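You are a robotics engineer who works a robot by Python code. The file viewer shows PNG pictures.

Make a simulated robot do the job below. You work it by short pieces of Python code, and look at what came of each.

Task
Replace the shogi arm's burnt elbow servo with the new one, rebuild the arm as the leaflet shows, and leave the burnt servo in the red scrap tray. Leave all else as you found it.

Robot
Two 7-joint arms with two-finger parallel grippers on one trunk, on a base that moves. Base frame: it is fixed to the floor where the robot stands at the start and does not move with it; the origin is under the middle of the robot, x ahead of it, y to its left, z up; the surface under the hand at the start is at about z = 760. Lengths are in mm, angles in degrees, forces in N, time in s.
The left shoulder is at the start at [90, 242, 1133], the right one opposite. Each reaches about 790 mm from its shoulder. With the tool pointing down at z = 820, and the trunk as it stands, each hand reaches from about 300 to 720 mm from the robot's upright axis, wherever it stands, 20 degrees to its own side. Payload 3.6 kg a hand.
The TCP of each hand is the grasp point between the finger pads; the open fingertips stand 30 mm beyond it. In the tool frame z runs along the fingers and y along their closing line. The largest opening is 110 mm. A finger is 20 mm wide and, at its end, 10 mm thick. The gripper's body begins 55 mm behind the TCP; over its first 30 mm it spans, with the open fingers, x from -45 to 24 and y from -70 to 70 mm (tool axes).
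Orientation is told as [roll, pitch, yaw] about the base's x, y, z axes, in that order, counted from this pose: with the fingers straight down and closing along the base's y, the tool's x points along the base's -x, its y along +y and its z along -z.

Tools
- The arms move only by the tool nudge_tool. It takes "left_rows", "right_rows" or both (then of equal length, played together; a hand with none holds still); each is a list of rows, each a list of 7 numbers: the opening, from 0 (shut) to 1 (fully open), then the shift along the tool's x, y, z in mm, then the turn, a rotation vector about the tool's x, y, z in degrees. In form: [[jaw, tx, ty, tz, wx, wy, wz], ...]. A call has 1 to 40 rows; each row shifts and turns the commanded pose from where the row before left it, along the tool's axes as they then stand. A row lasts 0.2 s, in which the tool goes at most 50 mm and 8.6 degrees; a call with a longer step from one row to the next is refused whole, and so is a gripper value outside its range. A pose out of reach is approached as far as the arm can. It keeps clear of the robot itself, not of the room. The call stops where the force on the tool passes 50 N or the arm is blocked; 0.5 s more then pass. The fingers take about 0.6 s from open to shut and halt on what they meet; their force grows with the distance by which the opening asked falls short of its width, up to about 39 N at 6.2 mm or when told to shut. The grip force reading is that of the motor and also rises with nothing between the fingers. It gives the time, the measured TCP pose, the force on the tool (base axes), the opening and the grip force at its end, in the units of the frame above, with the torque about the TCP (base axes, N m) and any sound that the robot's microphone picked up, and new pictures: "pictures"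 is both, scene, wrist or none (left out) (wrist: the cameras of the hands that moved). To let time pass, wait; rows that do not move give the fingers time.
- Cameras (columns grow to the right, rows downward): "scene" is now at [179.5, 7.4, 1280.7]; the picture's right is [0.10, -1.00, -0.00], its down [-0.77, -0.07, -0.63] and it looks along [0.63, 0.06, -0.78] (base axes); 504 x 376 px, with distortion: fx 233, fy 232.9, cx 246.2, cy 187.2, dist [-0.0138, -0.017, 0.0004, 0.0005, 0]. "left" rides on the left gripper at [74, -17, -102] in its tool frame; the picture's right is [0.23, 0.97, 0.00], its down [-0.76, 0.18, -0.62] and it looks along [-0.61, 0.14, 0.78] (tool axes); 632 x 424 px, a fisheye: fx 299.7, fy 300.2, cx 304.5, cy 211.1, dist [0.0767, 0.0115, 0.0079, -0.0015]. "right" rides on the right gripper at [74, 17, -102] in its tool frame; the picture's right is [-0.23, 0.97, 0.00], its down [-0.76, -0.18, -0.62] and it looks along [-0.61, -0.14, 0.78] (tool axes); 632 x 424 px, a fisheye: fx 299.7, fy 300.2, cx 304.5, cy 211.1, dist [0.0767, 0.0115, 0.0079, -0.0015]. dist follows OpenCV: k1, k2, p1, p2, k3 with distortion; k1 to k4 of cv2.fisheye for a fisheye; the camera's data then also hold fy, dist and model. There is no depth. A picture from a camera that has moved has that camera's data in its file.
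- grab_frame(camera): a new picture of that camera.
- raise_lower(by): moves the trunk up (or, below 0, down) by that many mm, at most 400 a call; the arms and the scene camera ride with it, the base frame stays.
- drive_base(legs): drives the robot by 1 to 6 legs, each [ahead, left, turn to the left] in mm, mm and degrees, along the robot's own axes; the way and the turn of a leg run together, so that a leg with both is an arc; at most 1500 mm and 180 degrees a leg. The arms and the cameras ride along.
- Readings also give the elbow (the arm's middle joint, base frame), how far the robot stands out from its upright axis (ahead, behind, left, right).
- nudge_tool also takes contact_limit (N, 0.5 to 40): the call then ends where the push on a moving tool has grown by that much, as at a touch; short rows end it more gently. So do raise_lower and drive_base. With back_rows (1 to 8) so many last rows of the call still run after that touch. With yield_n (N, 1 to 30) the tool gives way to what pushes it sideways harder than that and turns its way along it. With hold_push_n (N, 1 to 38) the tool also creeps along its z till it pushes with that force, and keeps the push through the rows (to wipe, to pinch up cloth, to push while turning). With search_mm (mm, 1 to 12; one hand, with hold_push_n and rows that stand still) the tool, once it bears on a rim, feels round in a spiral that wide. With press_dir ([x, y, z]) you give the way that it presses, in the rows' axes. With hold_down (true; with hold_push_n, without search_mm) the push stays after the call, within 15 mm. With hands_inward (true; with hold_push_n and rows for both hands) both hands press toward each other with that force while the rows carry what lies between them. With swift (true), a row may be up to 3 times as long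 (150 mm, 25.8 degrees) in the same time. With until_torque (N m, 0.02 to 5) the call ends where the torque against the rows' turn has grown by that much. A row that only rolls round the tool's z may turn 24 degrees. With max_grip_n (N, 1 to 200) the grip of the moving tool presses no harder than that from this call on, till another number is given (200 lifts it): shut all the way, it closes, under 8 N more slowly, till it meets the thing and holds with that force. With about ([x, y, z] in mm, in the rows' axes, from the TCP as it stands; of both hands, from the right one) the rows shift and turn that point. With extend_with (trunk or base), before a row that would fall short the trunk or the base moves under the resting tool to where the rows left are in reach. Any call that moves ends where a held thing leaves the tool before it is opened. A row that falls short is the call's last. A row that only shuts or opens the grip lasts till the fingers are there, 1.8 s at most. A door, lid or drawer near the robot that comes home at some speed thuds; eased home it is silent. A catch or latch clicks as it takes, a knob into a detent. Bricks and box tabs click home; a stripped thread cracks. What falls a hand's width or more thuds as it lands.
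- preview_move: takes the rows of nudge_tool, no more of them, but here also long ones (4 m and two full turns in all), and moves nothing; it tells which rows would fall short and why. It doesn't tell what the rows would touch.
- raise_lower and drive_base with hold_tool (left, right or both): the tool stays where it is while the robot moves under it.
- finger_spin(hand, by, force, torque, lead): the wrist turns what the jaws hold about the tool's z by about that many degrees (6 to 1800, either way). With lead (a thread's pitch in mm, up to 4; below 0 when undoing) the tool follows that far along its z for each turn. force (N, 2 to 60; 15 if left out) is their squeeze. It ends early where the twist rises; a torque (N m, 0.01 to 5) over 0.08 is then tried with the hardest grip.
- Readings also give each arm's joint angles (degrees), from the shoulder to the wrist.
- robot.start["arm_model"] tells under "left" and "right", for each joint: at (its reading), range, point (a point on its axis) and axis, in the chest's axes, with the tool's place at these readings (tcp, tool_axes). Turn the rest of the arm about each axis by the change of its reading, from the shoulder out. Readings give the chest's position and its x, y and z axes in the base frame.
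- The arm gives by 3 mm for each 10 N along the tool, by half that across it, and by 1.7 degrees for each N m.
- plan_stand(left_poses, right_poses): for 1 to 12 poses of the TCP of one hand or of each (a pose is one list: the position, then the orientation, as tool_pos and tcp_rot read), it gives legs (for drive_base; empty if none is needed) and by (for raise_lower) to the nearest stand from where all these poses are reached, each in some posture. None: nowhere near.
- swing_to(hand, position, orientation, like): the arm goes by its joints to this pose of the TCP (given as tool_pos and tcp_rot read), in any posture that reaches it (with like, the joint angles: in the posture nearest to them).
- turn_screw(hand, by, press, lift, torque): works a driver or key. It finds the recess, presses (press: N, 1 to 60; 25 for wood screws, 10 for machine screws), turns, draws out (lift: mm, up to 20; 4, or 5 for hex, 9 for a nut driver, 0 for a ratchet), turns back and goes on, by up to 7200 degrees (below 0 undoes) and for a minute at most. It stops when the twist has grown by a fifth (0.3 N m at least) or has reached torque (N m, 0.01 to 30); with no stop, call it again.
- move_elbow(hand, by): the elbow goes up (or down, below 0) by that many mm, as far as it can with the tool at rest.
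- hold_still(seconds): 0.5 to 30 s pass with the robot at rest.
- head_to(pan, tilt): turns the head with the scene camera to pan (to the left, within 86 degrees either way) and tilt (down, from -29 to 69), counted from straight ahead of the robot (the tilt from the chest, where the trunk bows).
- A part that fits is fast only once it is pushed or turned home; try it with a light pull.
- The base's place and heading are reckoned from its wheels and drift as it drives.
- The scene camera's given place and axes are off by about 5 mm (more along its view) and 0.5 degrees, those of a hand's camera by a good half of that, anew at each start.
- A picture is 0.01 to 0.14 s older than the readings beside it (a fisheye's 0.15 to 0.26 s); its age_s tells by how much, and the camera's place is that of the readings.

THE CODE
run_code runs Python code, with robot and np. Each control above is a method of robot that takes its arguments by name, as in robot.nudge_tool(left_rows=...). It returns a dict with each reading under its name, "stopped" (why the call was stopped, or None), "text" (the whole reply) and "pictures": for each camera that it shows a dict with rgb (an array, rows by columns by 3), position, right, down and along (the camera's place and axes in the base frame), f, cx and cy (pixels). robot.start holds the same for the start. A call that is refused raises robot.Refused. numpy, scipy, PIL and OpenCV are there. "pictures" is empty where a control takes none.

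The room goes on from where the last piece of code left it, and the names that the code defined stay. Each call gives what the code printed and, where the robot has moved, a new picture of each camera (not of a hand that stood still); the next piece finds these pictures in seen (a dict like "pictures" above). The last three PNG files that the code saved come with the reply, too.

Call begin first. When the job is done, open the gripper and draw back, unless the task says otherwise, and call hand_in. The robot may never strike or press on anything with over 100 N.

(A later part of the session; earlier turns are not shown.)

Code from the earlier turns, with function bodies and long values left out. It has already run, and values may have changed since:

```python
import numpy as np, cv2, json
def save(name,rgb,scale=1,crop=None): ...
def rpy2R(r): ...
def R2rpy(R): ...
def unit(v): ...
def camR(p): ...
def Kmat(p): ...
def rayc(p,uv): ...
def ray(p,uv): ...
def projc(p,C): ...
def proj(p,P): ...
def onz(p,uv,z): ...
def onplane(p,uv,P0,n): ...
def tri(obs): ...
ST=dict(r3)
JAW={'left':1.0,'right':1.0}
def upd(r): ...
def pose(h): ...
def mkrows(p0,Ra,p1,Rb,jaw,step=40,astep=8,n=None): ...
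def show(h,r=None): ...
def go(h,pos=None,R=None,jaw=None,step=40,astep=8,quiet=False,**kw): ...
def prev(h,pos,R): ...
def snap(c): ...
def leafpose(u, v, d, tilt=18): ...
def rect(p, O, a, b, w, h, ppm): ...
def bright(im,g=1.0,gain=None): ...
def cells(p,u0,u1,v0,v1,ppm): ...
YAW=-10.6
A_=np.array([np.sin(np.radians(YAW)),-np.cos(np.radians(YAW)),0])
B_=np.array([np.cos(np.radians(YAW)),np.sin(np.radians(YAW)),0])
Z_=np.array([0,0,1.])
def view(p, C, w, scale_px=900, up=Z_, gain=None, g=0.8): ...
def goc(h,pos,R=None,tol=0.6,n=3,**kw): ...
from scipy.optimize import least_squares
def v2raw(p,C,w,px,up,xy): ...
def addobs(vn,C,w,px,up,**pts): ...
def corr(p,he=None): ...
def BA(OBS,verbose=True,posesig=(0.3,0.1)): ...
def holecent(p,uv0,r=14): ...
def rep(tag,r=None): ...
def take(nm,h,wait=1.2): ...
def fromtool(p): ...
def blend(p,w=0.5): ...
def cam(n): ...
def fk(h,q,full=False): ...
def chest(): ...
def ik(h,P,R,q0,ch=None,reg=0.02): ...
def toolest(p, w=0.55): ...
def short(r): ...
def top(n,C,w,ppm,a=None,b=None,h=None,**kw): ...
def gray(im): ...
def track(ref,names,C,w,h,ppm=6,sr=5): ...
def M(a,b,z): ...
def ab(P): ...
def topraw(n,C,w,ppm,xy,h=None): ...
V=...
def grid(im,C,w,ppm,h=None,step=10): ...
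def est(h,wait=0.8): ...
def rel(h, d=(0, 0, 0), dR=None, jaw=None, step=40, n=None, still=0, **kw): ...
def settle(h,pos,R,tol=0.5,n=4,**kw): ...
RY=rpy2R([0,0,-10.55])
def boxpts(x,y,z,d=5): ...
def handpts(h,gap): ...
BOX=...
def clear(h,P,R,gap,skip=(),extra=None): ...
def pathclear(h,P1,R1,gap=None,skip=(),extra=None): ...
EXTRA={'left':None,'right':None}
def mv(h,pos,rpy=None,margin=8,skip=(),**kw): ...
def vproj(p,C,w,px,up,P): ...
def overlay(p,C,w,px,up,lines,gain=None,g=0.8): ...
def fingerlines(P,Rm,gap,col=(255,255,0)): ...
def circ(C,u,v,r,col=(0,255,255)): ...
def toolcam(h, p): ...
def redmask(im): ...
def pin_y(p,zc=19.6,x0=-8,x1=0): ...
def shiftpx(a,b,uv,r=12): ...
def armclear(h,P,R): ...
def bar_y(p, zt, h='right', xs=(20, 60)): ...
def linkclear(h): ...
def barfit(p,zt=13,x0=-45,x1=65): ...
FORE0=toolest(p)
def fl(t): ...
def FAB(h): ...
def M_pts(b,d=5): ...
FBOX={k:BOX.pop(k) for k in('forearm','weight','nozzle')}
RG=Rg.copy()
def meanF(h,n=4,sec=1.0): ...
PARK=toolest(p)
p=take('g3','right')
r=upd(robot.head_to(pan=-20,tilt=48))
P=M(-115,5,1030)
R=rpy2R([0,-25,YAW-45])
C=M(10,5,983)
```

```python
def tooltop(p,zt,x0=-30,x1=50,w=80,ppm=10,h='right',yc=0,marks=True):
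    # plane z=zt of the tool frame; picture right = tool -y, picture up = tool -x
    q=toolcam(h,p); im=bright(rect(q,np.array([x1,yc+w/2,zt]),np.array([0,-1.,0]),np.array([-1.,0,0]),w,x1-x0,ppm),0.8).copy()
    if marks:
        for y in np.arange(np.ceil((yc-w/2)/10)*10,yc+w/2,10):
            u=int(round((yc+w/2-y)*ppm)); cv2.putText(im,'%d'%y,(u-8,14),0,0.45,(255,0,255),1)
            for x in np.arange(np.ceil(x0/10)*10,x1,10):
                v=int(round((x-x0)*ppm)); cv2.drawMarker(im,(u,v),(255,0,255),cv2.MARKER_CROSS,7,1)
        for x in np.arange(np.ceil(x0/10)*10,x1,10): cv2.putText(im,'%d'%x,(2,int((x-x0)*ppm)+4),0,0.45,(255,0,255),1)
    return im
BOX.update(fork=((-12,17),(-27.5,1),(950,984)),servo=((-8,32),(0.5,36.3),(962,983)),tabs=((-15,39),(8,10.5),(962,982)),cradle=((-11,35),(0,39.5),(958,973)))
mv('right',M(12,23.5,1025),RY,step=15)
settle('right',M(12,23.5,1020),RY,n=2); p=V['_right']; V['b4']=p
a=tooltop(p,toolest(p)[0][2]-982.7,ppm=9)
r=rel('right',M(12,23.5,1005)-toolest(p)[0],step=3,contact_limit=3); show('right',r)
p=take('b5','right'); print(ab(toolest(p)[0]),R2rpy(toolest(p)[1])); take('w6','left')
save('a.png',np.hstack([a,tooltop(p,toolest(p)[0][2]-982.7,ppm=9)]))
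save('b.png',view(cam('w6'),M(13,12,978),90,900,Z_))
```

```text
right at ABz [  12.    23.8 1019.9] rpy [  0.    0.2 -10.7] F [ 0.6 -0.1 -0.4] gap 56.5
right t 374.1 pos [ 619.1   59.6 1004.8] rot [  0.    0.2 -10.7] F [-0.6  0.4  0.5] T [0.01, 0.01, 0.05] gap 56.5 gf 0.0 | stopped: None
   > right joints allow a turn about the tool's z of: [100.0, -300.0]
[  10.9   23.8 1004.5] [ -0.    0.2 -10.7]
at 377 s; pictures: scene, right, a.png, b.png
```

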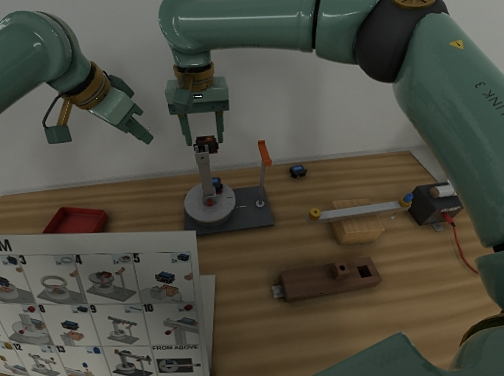

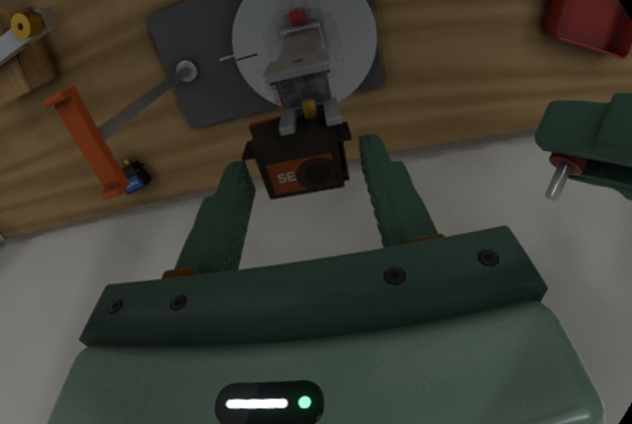

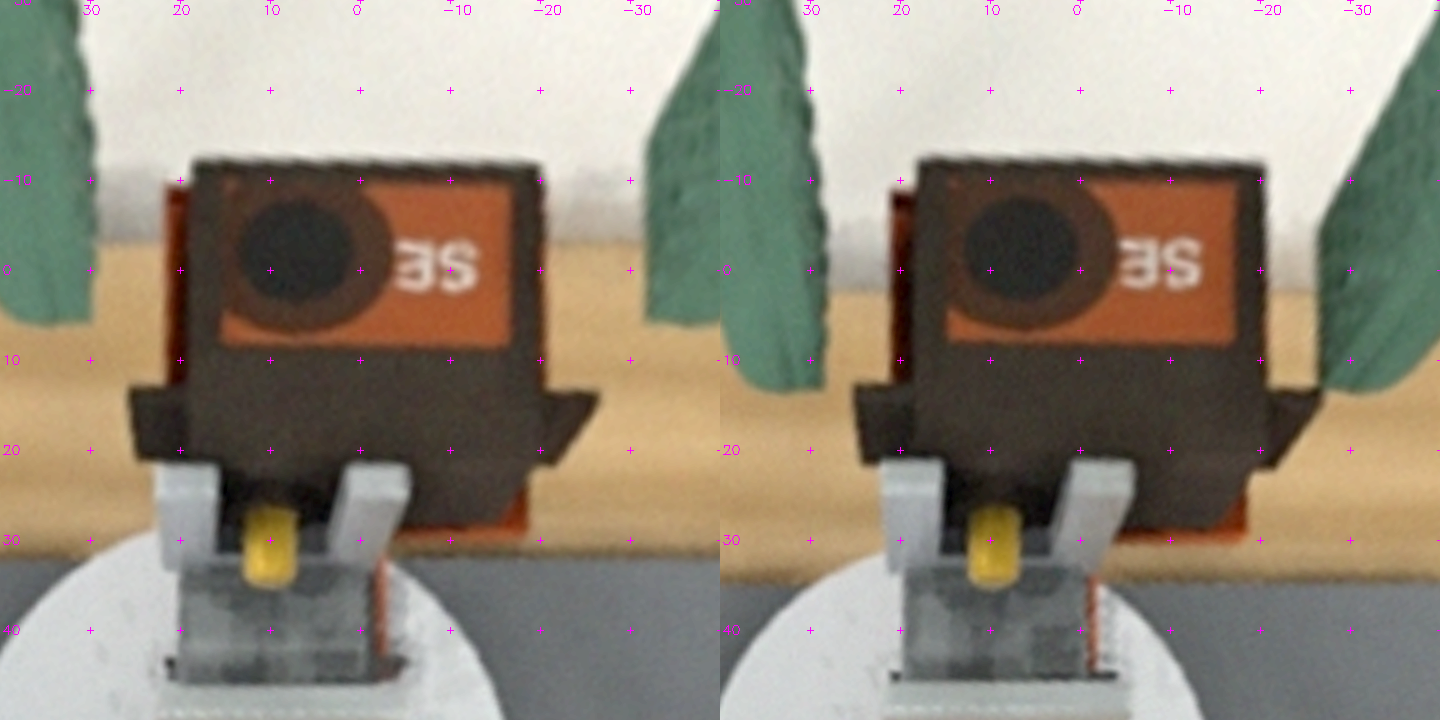

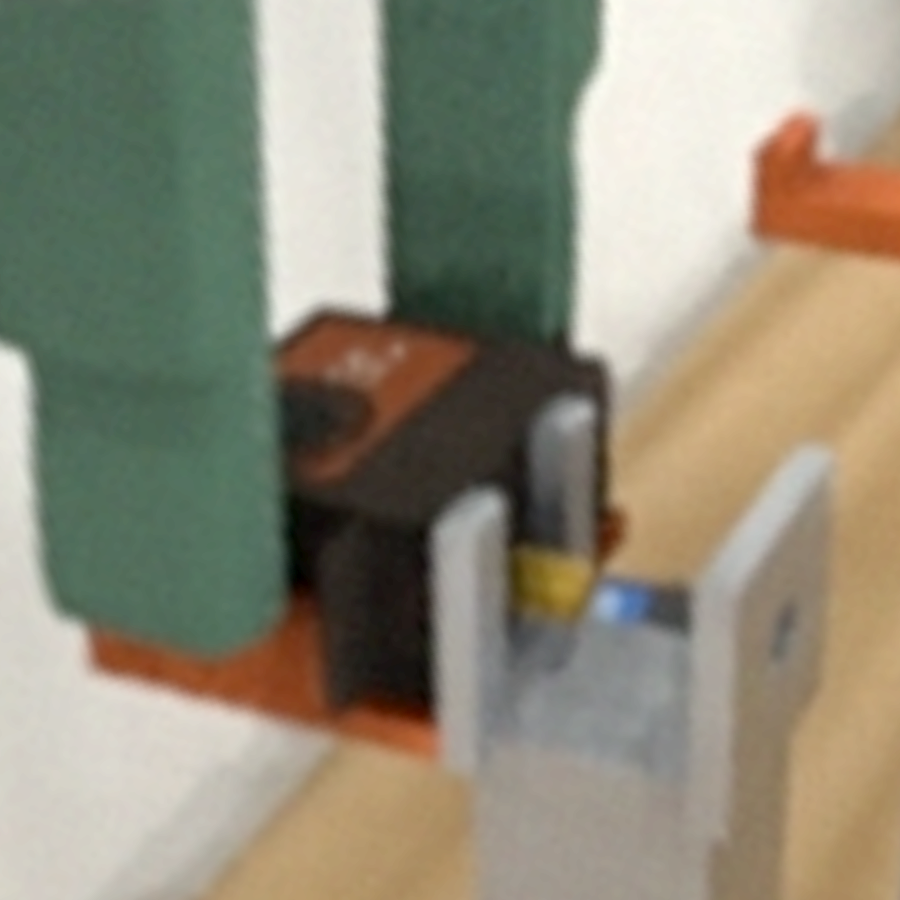

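```python
rel('right',1.3*A_); p=take('b6','right'); print(ab(toolest(p)[0]))
a=tooltop(p,21.8,ppm=9)
print('free',meanF('right',3))
r=rel('right',jaw=0,still=8,max_grip_n=7); show('right',r)
r=rel('right',jaw=0,still=4,max_grip_n=20); show('right',r)
print(meanF('right',3))
p=take('b7','right'); SV0=toolest(p); print(ab(SV0[0]),R2rpy(SV0[1])); take('w7','left')
save('a.png',np.hstack([a,tooltop(p,21.8,ppm=9)]))
save('b.png',view(cam('w7'),M(13,12,978),90,900,Z_))
```

```text
[  12.3   23.5 1005.3]
free ([-0.26, 0.12, -0.43], [-0.0, 0.01, -0.01])
right t 384.4 pos [ 618.6   58.1 1003. ] rot [ -0.1  -0.1 -10.3] F [ 0.3 -0.4 -0.7] T [-0.03, -0.02, -0.01] gap 39.6 gf 8.2 | stopped: None
   > right joints allow a turn about the tool's z of: [100.0, -300.0]
right t 385.5 pos [ 618.4   58.4 1003.1] rot [ -0.2  -0.1 -10.2] F [-0.5  0.   0.5] T [0.0, -0.03, 0.02] gap 39.4 gf 18.5 | stopped: None
   > right joints allow a turn about the tool's z of: [100.0, -300.0]
([0.05, 0.08, -0.23], [-0.0, 0.02, 0.01])
[  12.3   22.7 1005. ] [ -0.2  -0.1 -10.3]
at 391 s; pictures: scene, right, a.png, b.png
```

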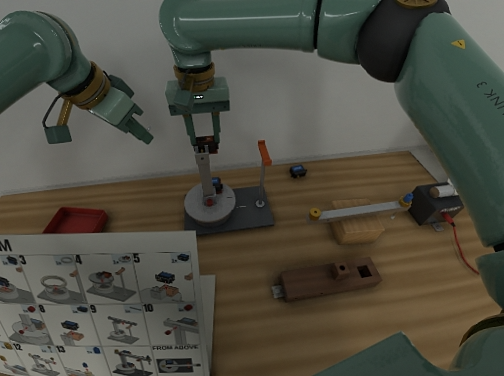

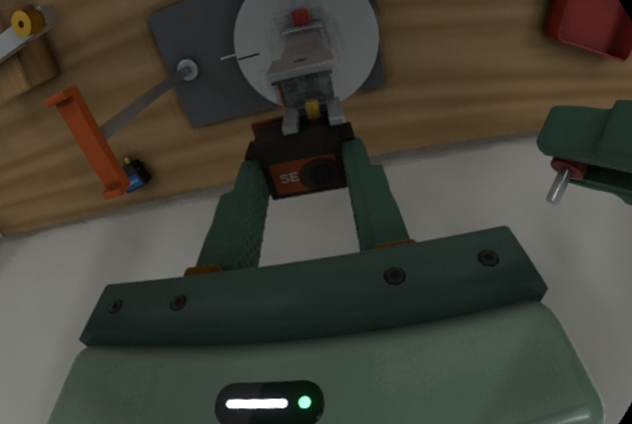

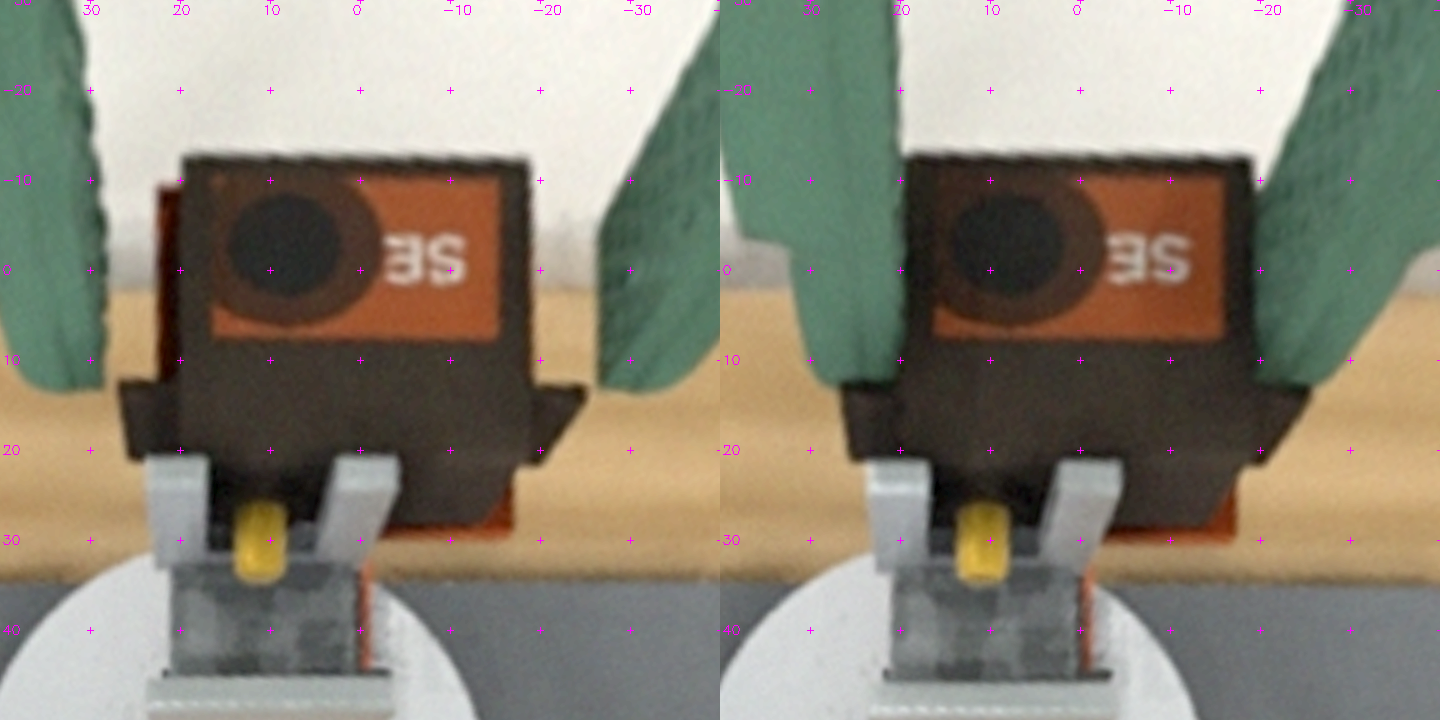

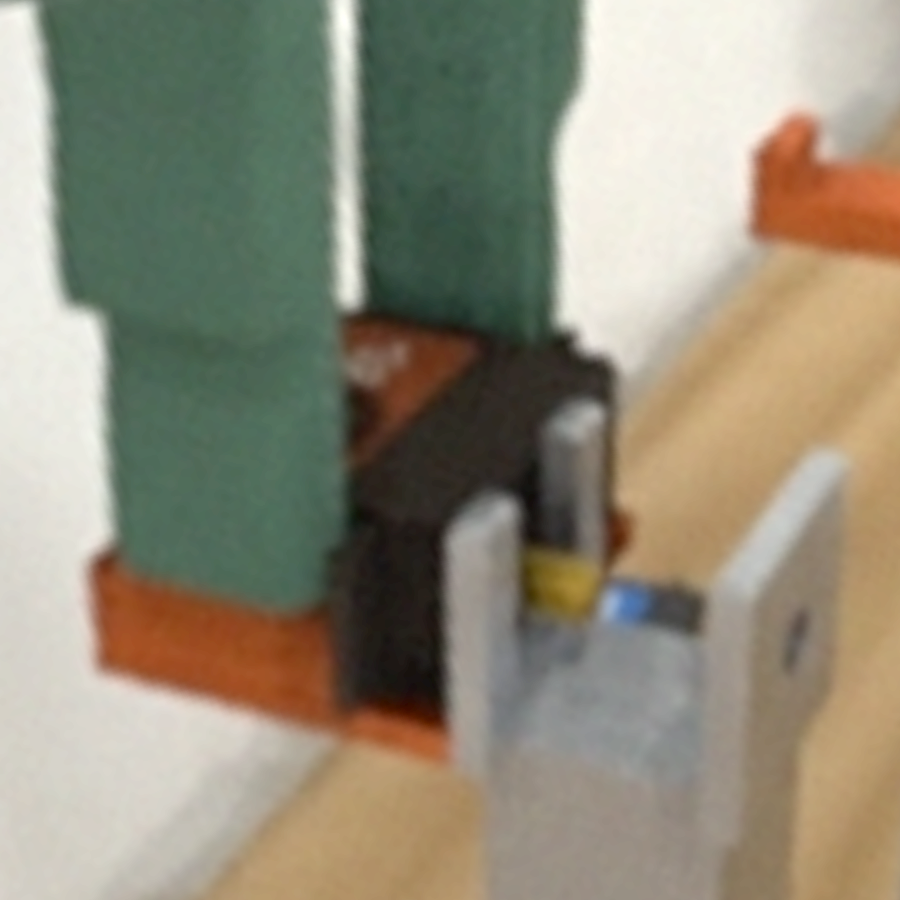

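```python
SLOG=[]
for d in (2,3,3,4,4,5,6):
    r=rel('right',[0,0,d],step=1.0,contact_limit=4)
    p=take('_right','right',1.0); o=take('_l','left',0.5)
    print(r['stopped'],ab(toolest(p)[0]),*FAB('right'),ST['right_finger_gap'])
    SLOG.append((p,o))
    if r['stopped']: break
save('b.png',np.vstack([np.hstack([view(cam(o),M(13,12,982),90,500,Z_) for p,o in SLOG[-6:][i:i+3]]) for i in(0,3)]) if len(SLOG)>=6 else view(cam(o),M(10,-15,980),100,800,Z_))
save('a.png',np.hstack([tooltop(p,21.8,x1=65,ppm=6) for p,o in SLOG[-3:]]))
```

```text
None [  12.9   24.2 1005.9] F [-0.28, -0.66, -0.7] T [-0.03, -0.06, -0.01] 39.4
None [  12.6   23.3 1009.9] F [0.06, 1.33, 0.2] T [0.02, -0.04, 0.01] 39.4
None [  14.    23.6 1012.2] F [0.31, -0.04, -1.2] T [0.03, -0.04, -0.01] 39.4
None [  11.9   22.9 1015.7] F [-0.39, 0.44, 0.2] T [-0.01, 0.01, -0.01] 39.4
None [  12.2   23.3 1020.2] F [-0.12, -0.43, -0.5] T [0.01, 0.04, 0.02] 39.4
None [  12.6   23.3 1025.3] F [0.1, 0.02, -0.5] T [0.02, 0.0, 0.03] 39.4
None [  12.3   23.3 1032.1] F [-0.17, 0.37, -0.1] T [0.02, 0.01, 0.01] 39.4
at 410 s; pictures: scene, right, b.png, a.png
```

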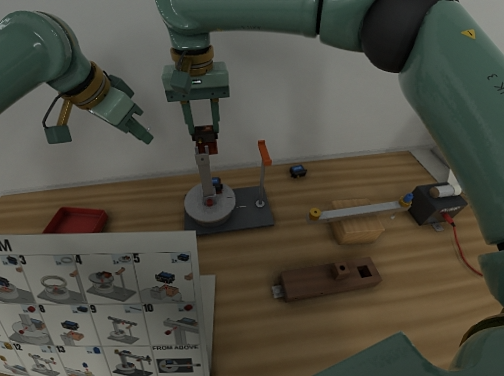

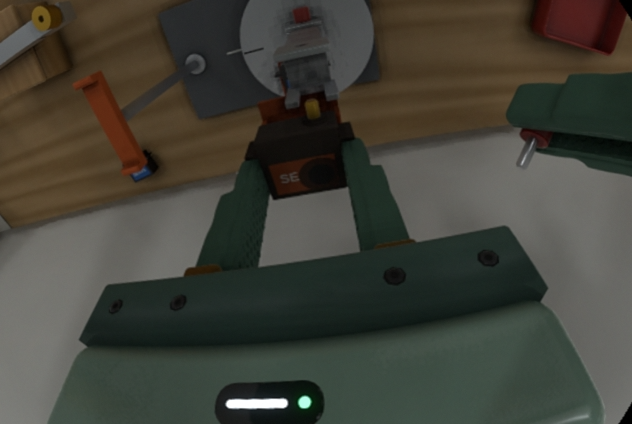

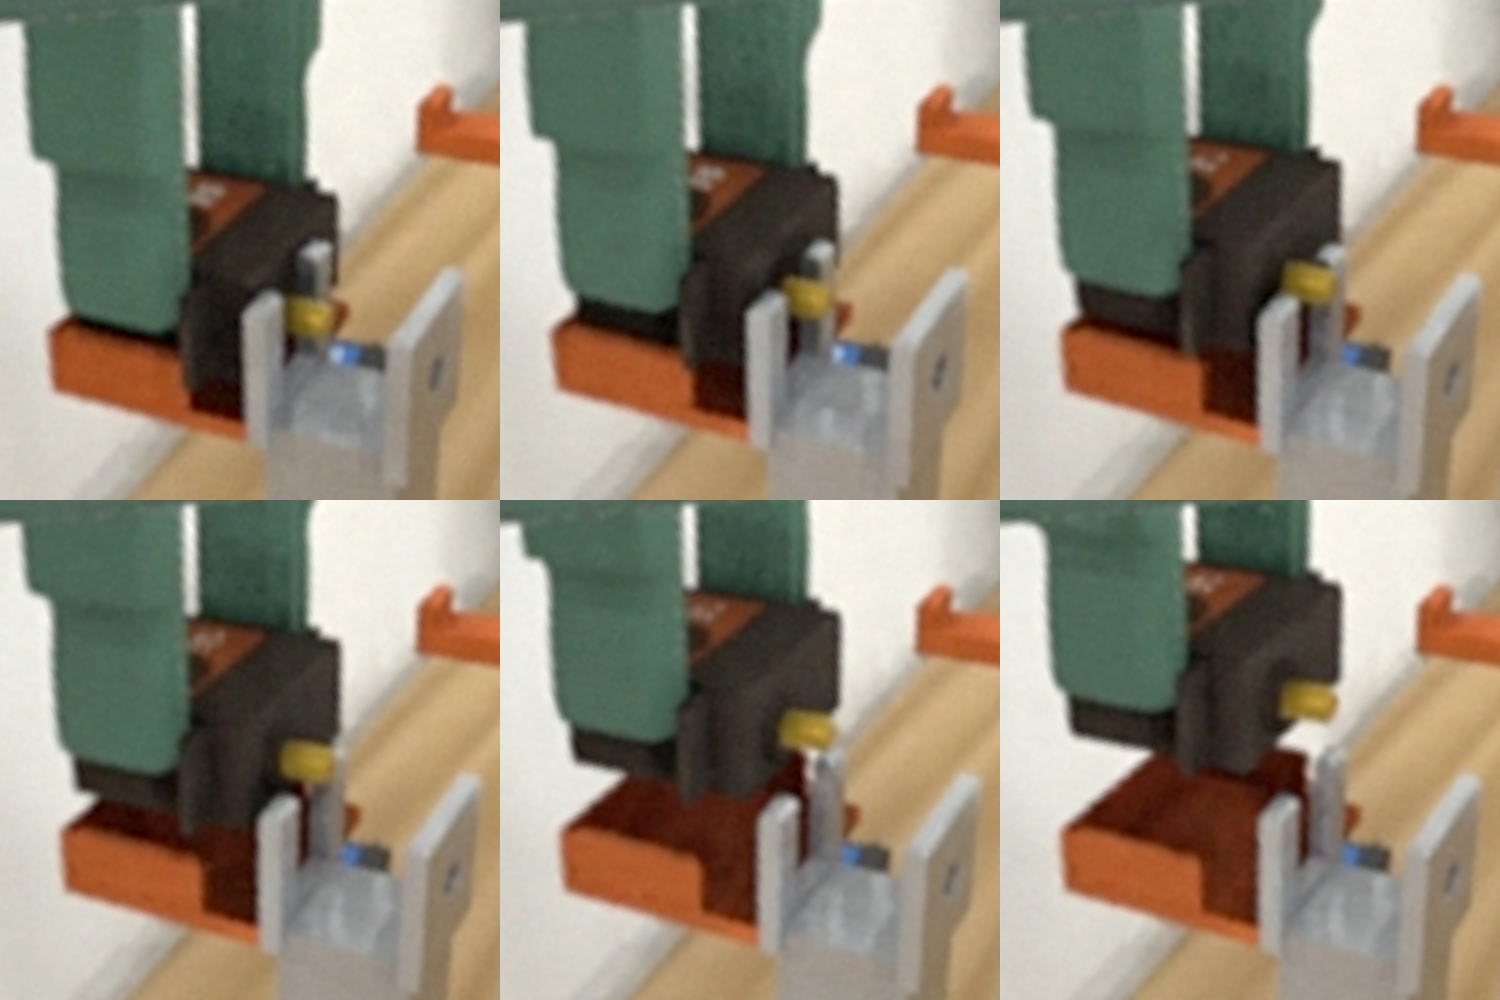

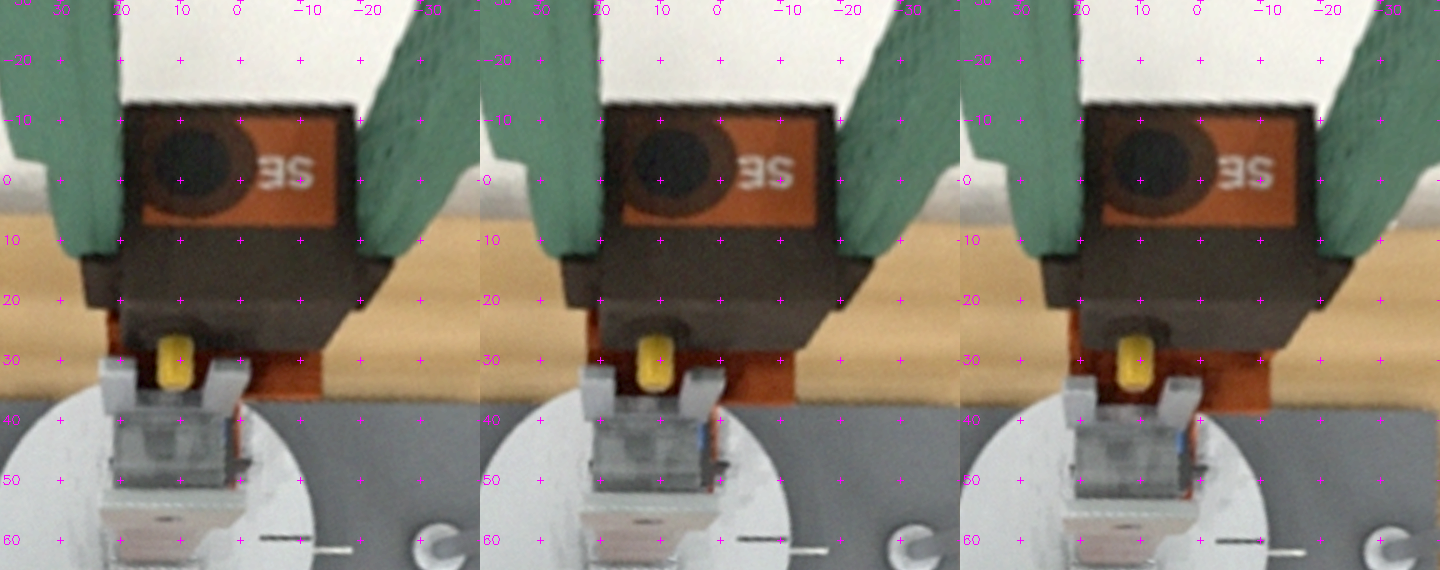

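```python
SERVOPTS=np.vstack([boxpts((-13,23),(-20,20),(22,42),4),boxpts((12,16),(-27,27),(22,42),4),boxpts((23,33),(7,13),(29,35),3)])
EXTRA['right']=SERVOPTS; SBOX={k:BOX.pop(k) for k in('servo','tabs')}
BOX['newservo']=((255,315),(65,122),(760,784))
mv('right',M(12.3,23.3,1060),RY,margin=2,step=15)
mv('right',M(250,20,1050),RY,step=30)
mv('right',M(385,20,950),RY,step=30)
mv('right',M(385,20,818),RY,step=25)
print(meanF('right',2))
r=rel('right',[0,0,-22],step=0.8,contact_limit=3); show('right',r)
p=take('t1','right'); TD=toolest(p); print(ab(TD[0]),R2rpy(TD[1]),meanF('right',3))
save('a.png',np.hstack([tooltop(V['b7'],21.8,ppm=9),tooltop(p,21.8,ppm=9)]))
```

```text
([-0.64, 0.14, 0.15], [-0.03, 0.01, 0.0])
right t 422.3 pos [ 547.9 -307.6  803.8] rot [ -0.1   0.  -10.8] F [ 0.8  0.2 -1.4] T [-0.03, -0.02, -0.02] gap 39.4 gf 18.5 | stopped: stopped in row 20 (right hand): the force on the tool changed by as much as was asked; the commanded pose now lies on the row's line, as far along as the tool got
   > right joints allow a turn about the tool's z of: [130.0, -220.0]
   > stopped in row 20 (right hand): the force on the tool changed by as much as was asked; the commanded pose now lies on the row's line, as far along as the tool got
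[385.2  20.  804.2] [ -0.1   0.  -10.8] ([-0.18, -0.31, -1.13], [-0.0, -0.0, -0.01])
at 426 s; pictures: scene, right, a.png
```

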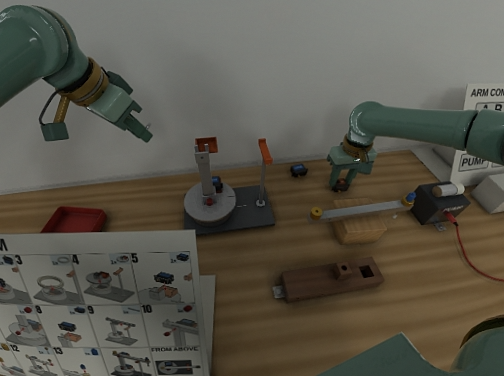

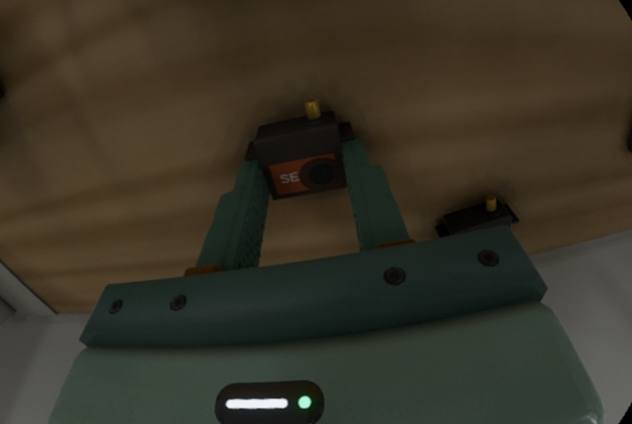

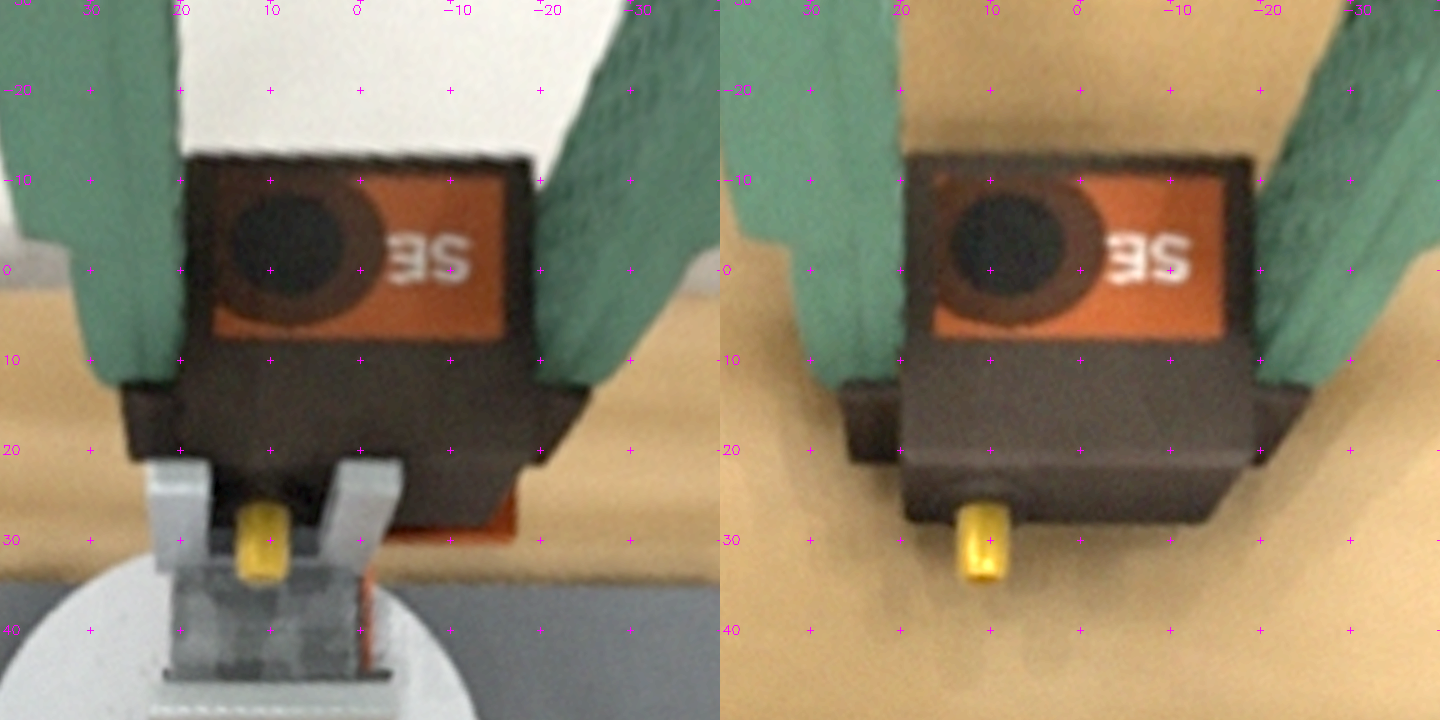

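```python
rel('right',[0,0,-0.8])
r=upd(robot.nudge_tool(right_rows=[[j/110,0,0,0,0,0,0] for j in (37,39,41,44,50,58,58,58)])); JAW['right']=58/110; show('right',r)
p=take('t2','right'); EXTRA['right']=None; BOX['old']=((358,412),(-13,33),(760,783))
mv('right',M(385,20,850),RY,step=10,margin=0); take('t3','right')
mv('right',M(290,70,850),[0,-8,-4]); take('s2','right')
mv('right',M(288,92,835),[0,-14,-4]); take('s3','right')
C=M(285,95,782)
save('a.png',np.hstack([grid(top(n,C,70,7),C,70,7) for n in ('s1','s2','s3')]))
save('b.png',np.hstack([tooltop(V['t1'],21.8,ppm=9),tooltop(V['t2'],21.8,ppm=9)]))
```

```text
right t 429.1 pos [ 547.4 -308.6  801.4] rot [  0.2   0.3 -10.7] F [ 0.1  0.5 -0.3] T [0.01, -0.02, -0.02] gap 57.8 gf 0.0 | stopped: None
   > right joints allow a turn about the tool's z of: [130.0, -220.0]
at 437 s; pictures: scene, right, a.png, b.png
```

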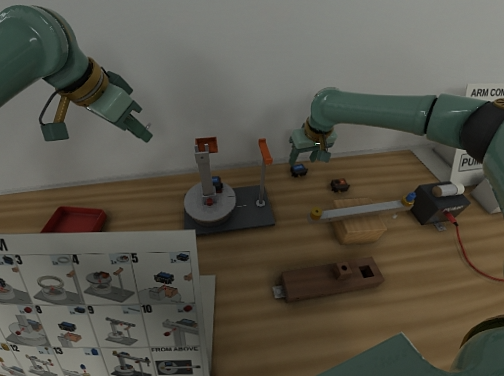

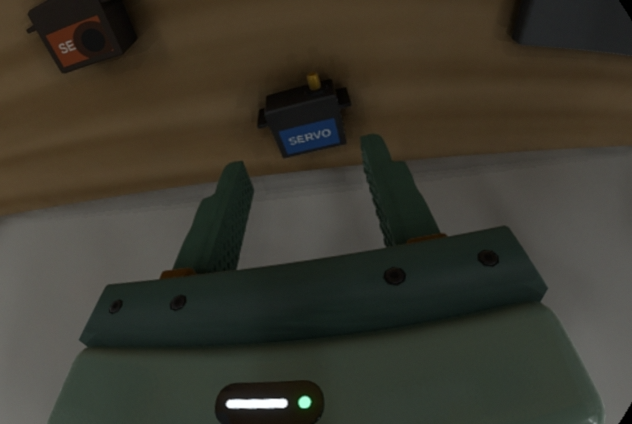

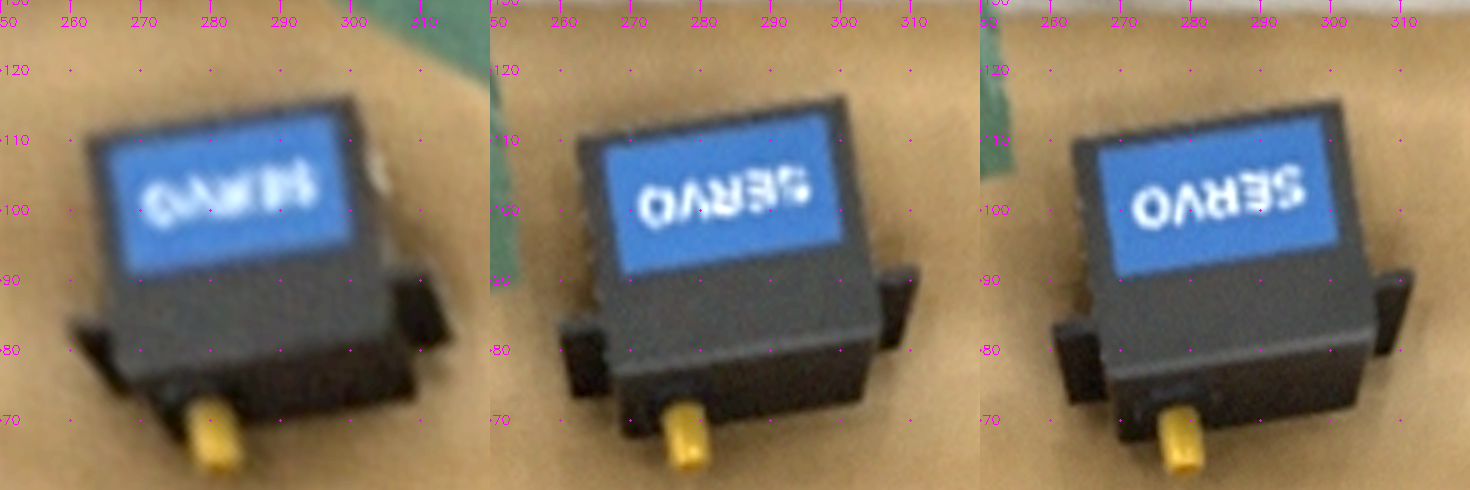

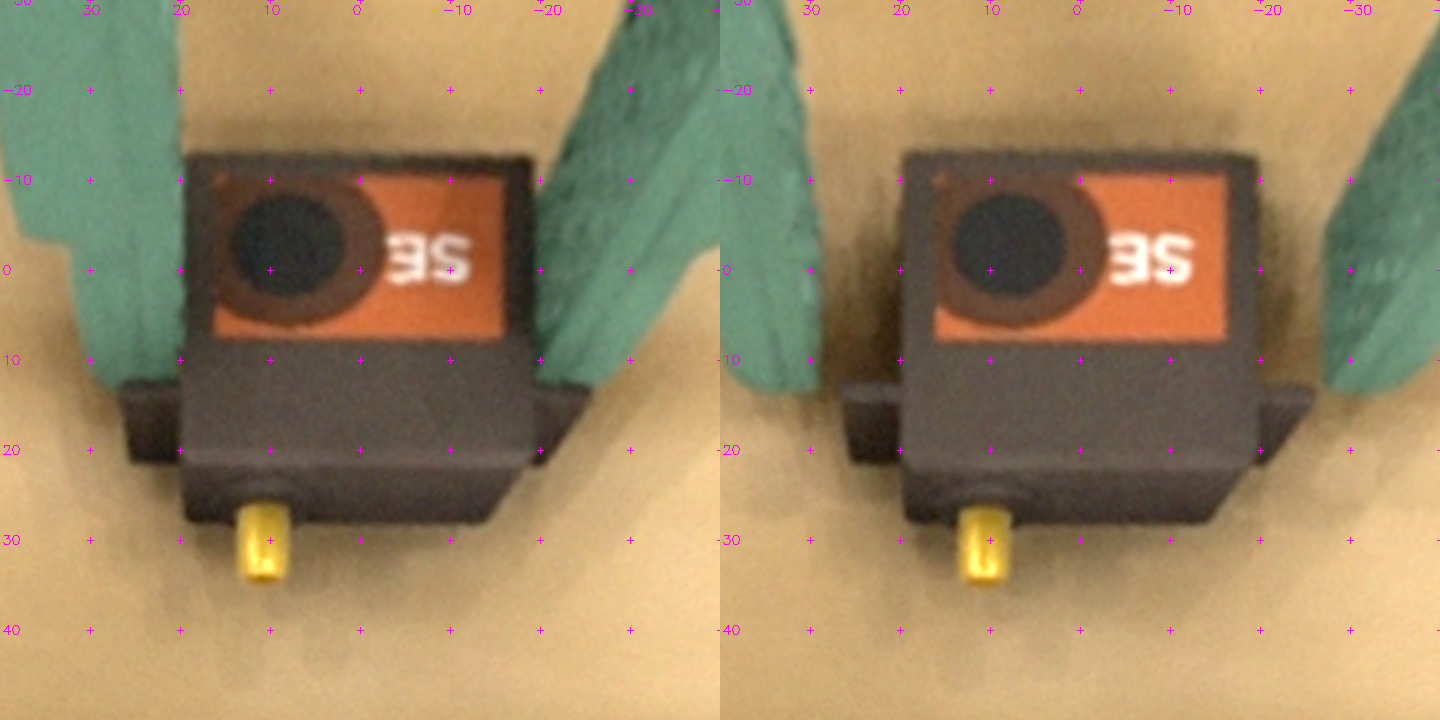

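```python
def labelfit(p,zt=21.8,h='right',ppm=10):
    q=toolcam(h,p); im=rect(q,np.array([35,35.,zt]),np.array([0,-1.,0]),np.array([-1.,0,0]),70,70,ppm).astype(np.float32)
    m=((im[...,2]-im[...,0])>0.5*np.percentile(im[...,2]-im[...,0],95)).astype(np.uint8)
    cs,_=cv2.findContours(m,cv2.RETR_EXTERNAL,cv2.CHAIN_APPROX_NONE); c=max(cs,key=cv2.contourArea)[:,0,:].astype(float)
    pts=np.stack([c[:,1]/ppm-35,35-c[:,0]/ppm],1)
    def res(v):
        ca,sa=np.cos(v[2]),np.sin(v[2]); d=pts-v[:2]; u=d[:,0]*ca+d[:,1]*sa; w=-d[:,0]*sa+d[:,1]*ca
        return np.maximum(np.abs(u)-v[3],np.abs(w)-v[4])
    v=least_squares(res,np.r_[pts.mean(0),0,9,16],loss='soft_l1',f_scale=0.2).x
    return fl([v[0],v[1],np.degrees(v[2]),2*v[3],2*v[4]])
yawN=-1.85; RN=rpy2R([0,-12,yawN]); bn=np.array([np.cos(np.radians(yawN)),np.sin(np.radians(yawN)),0])
tipc=M(283.8,102.1,775)+bn*0.5; PN=tipc-30*RN[:,2]
mv('right',PN+[0,0,25],RN,step=15)
settle('right',PN+[0,0,16],RN,n=1); p=V['_right']
r=rel('right',PN-toolest(p)[0],step=3,contact_limit=3); show('right',r)
p=take('s4','right'); P,Rm=toolest(p); print(ab(P),ab(PN))
save('a.png',overlay(cam('s4'),M(285,95,778),90,900,Z_,fingerlines(P,Rm,ST['right_finger_gap'])))
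C=M(285,95,782); save('b.png',grid(top('s4',C,70,9),C,70,9))
```

```text
right at ABz [285.2  97.5 821.1] rpy [ -0.1 -11.9  -2.1] F [ 0.  -0.4 -0.9] gap 57.8
right t 441.6 pos [ 640.1 -222.3  804.3] rot [ -0.1 -11.9  -2.1] F [-0.1 -0.1 -0.3] T [0.0, -0.02, 0.01] gap 57.8 gf 0.0 | stopped: None
   > right joints allow a turn about the tool's z of: [130.0, -220.0]
[284.4  94.6 804.5] [284.7  96.4 804.3]
at 443 s; pictures: scene, right, a.png, b.png
```

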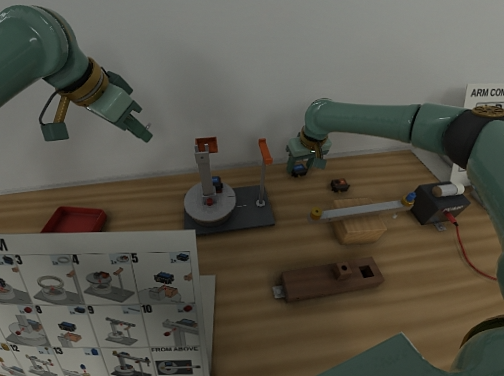

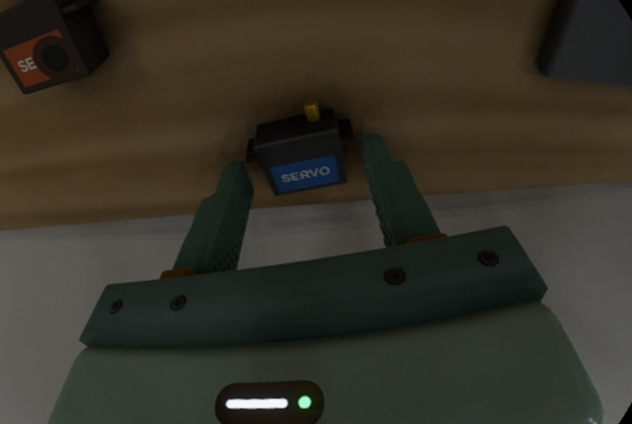

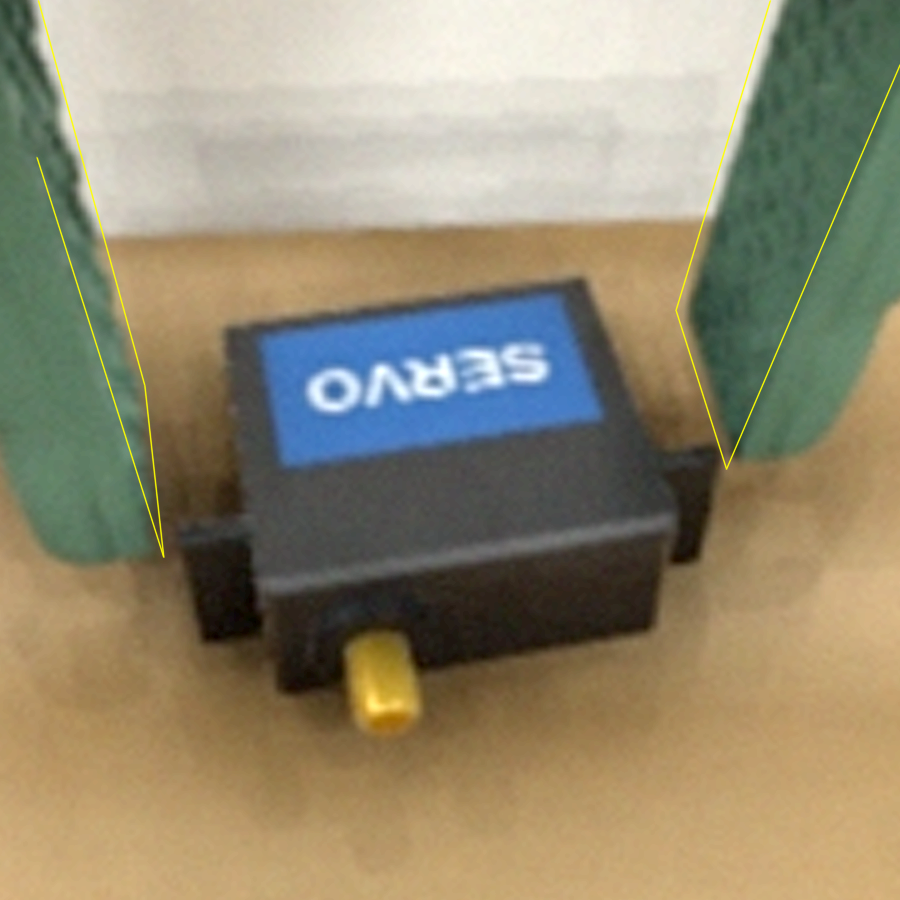

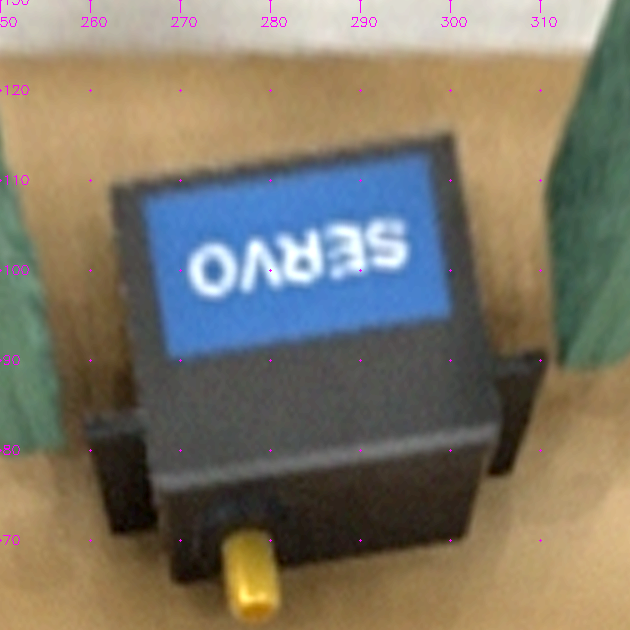

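```python
rel('right',bn*1.0-A_*0.6)
r=rel('right',jaw=0,still=8,max_grip_n=7); r=rel('right',jaw=0,still=3,max_grip_n=20); show('right')
assert 38.5<ST['right_finger_gap']<41
BOX.pop('newservo')
P,Rm=est('right'); z0=P[2]
rel('right',[0,0,15],step=5)
RN2=rpy2R([0,-12,-10.55])
mv('right',M(275,35,z0+12),RN2,step=20)
r=rel('right',[0,0,-18],step=0.8,contact_limit=3); show('right'); 
rel('right',[0,0,-0.6])
r=upd(robot.nudge_tool(right_rows=[[j/110,0,0,0,0,0,0] for j in (37,39,41,44,50,58,58,58)])); JAW['right']=58/110
rel('right',[0,0,25],step=8)
mv('right',M(275,39,822),RY,step=10)
p=take('s5','right'); P,Rm=toolest(p); lf=labelfit(p,P[2]-782.3); print(ab(P),R2rpy(Rm),lf)
save('a.png',tooltop(p,P[2]-782.3,ppm=9))
```

```text
right t 447.9 pos [ 641.6 -220.9  804.6] rot [ -0.2 -12.   -2. ] F [-0.1 -0.2 -0.3] T [0.01, -0.04, -0.01] gap 39.1 gf 17.9 | stopped: None
right t 455.1 pos [ 585.  -202.8  803.5] rot [  0.2 -12.1 -10.5] F [-0.6  0.  -0.2] T [-0.03, 0.03, 0.0] gap 39.1 gf 18.3 | stopped: stopped in row 20 (right hand): the force on the tool changed by as much as was asked; the commanded pose now lies on the row's line, as far along as the tool got
[273.4  39.9 822.3] [  0.3  -0.  -10.7] [-2.7, -1.47, -0.34, 17.9, 31.69]
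at 462 s; pictures: scene, right, a.png
```

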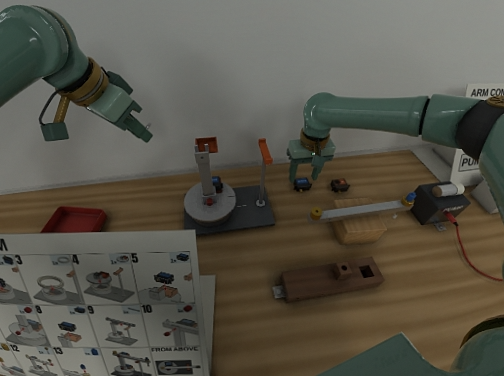

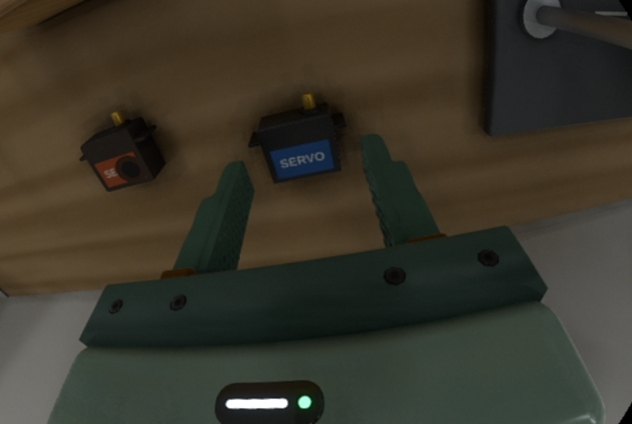

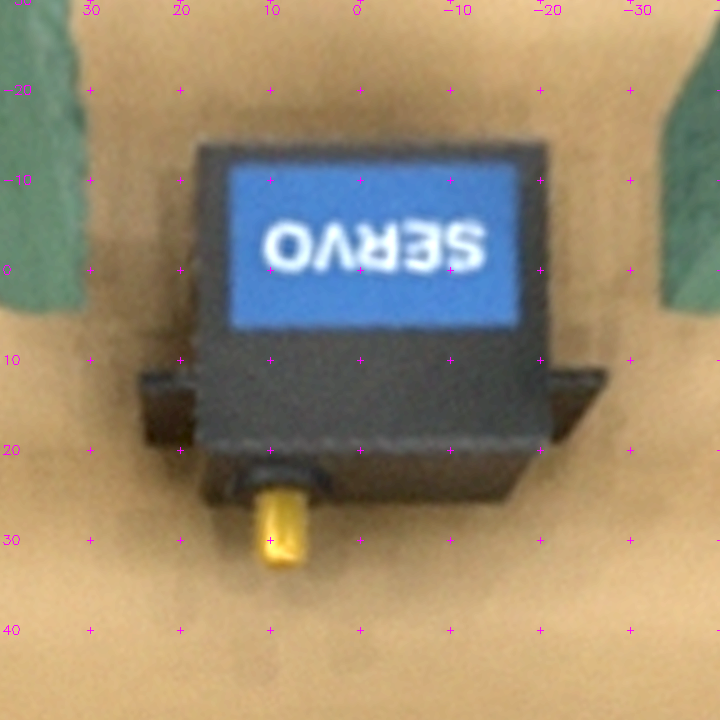

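```python
r=rel('right',1.2*B_+1.47*A_+Z_*(803.8-P[2]),step=3,contact_limit=3); show('right')
for i in range(4):
    p=take('s6','right'); P,Rm=toolest(p); lf=labelfit(p); print(ab(P),R2rpy(Rm),lf)
    ex_,ey_=lf[0]+1.5,lf[1]-0.1
    if abs(ex_)<0.4 and abs(ey_)<0.4: break
    rel('right',Rm@np.array([ex_,ey_,0]))
r=rel('right',jaw=0,still=8,max_grip_n=7); r=rel('right',jaw=0,still=3,max_grip_n=20); show('right')
p=take('s7','right'); print(ab(toolest(p)[0]),labelfit(p))
rel('right',[0,0,20],step=5)
p=take('s8','right'); print(labelfit(p),ST['right_finger_gap'])
a=tooltop(V['t1'],21.8,ppm=9); b=tooltop(p,21.8,ppm=9)
save('a.png',np.hstack([a,b])); save('b.png',(a//2+b//2))
```

```text
right t 463.5 pos [ 589.2 -202.8  803.7] rot [  0.3   0.  -10.7] F [-0.2  0.  -0.6] T [0.05, -0.01, 0.03] gap 57.5 gf 0.1 | stopped: None
[275.1  40.8 804.4] [  0.2  -0.  -10.7] [-1.17, -0.32, -0.32, 17.88, 31.57]
[275.   40.8 804.4] [  0.2  -0.  -10.7] [-1.18, -0.36, -0.33, 17.86, 31.58]
[275.2  42.2 805. ] [  0.3  -0.  -10.7] [-0.6, 0.62, -0.31, 17.85, 31.5]
[275.3  39.8 805. ] [  0.2  -0.  -10.7] [-1.81, 0.35, -0.3, 17.72, 31.34]
right t 473.8 pos [ 587.1 -202.4  803.6] rot [  0.1  -0.1 -10.7] F [-0.3  0.4  0. ] T [-0.01, 0.01, -0.01] gap 39.4 gf 18.0 | stopped: None
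[275.   39.7 805. ] [-0.71, 0.36, 0.19, 17.83, 31.35]
[-0.72, 0.36, 0.19, 17.93, 31.44] 39.4
at 477 s; pictures: scene, right, a.png, b.png
```

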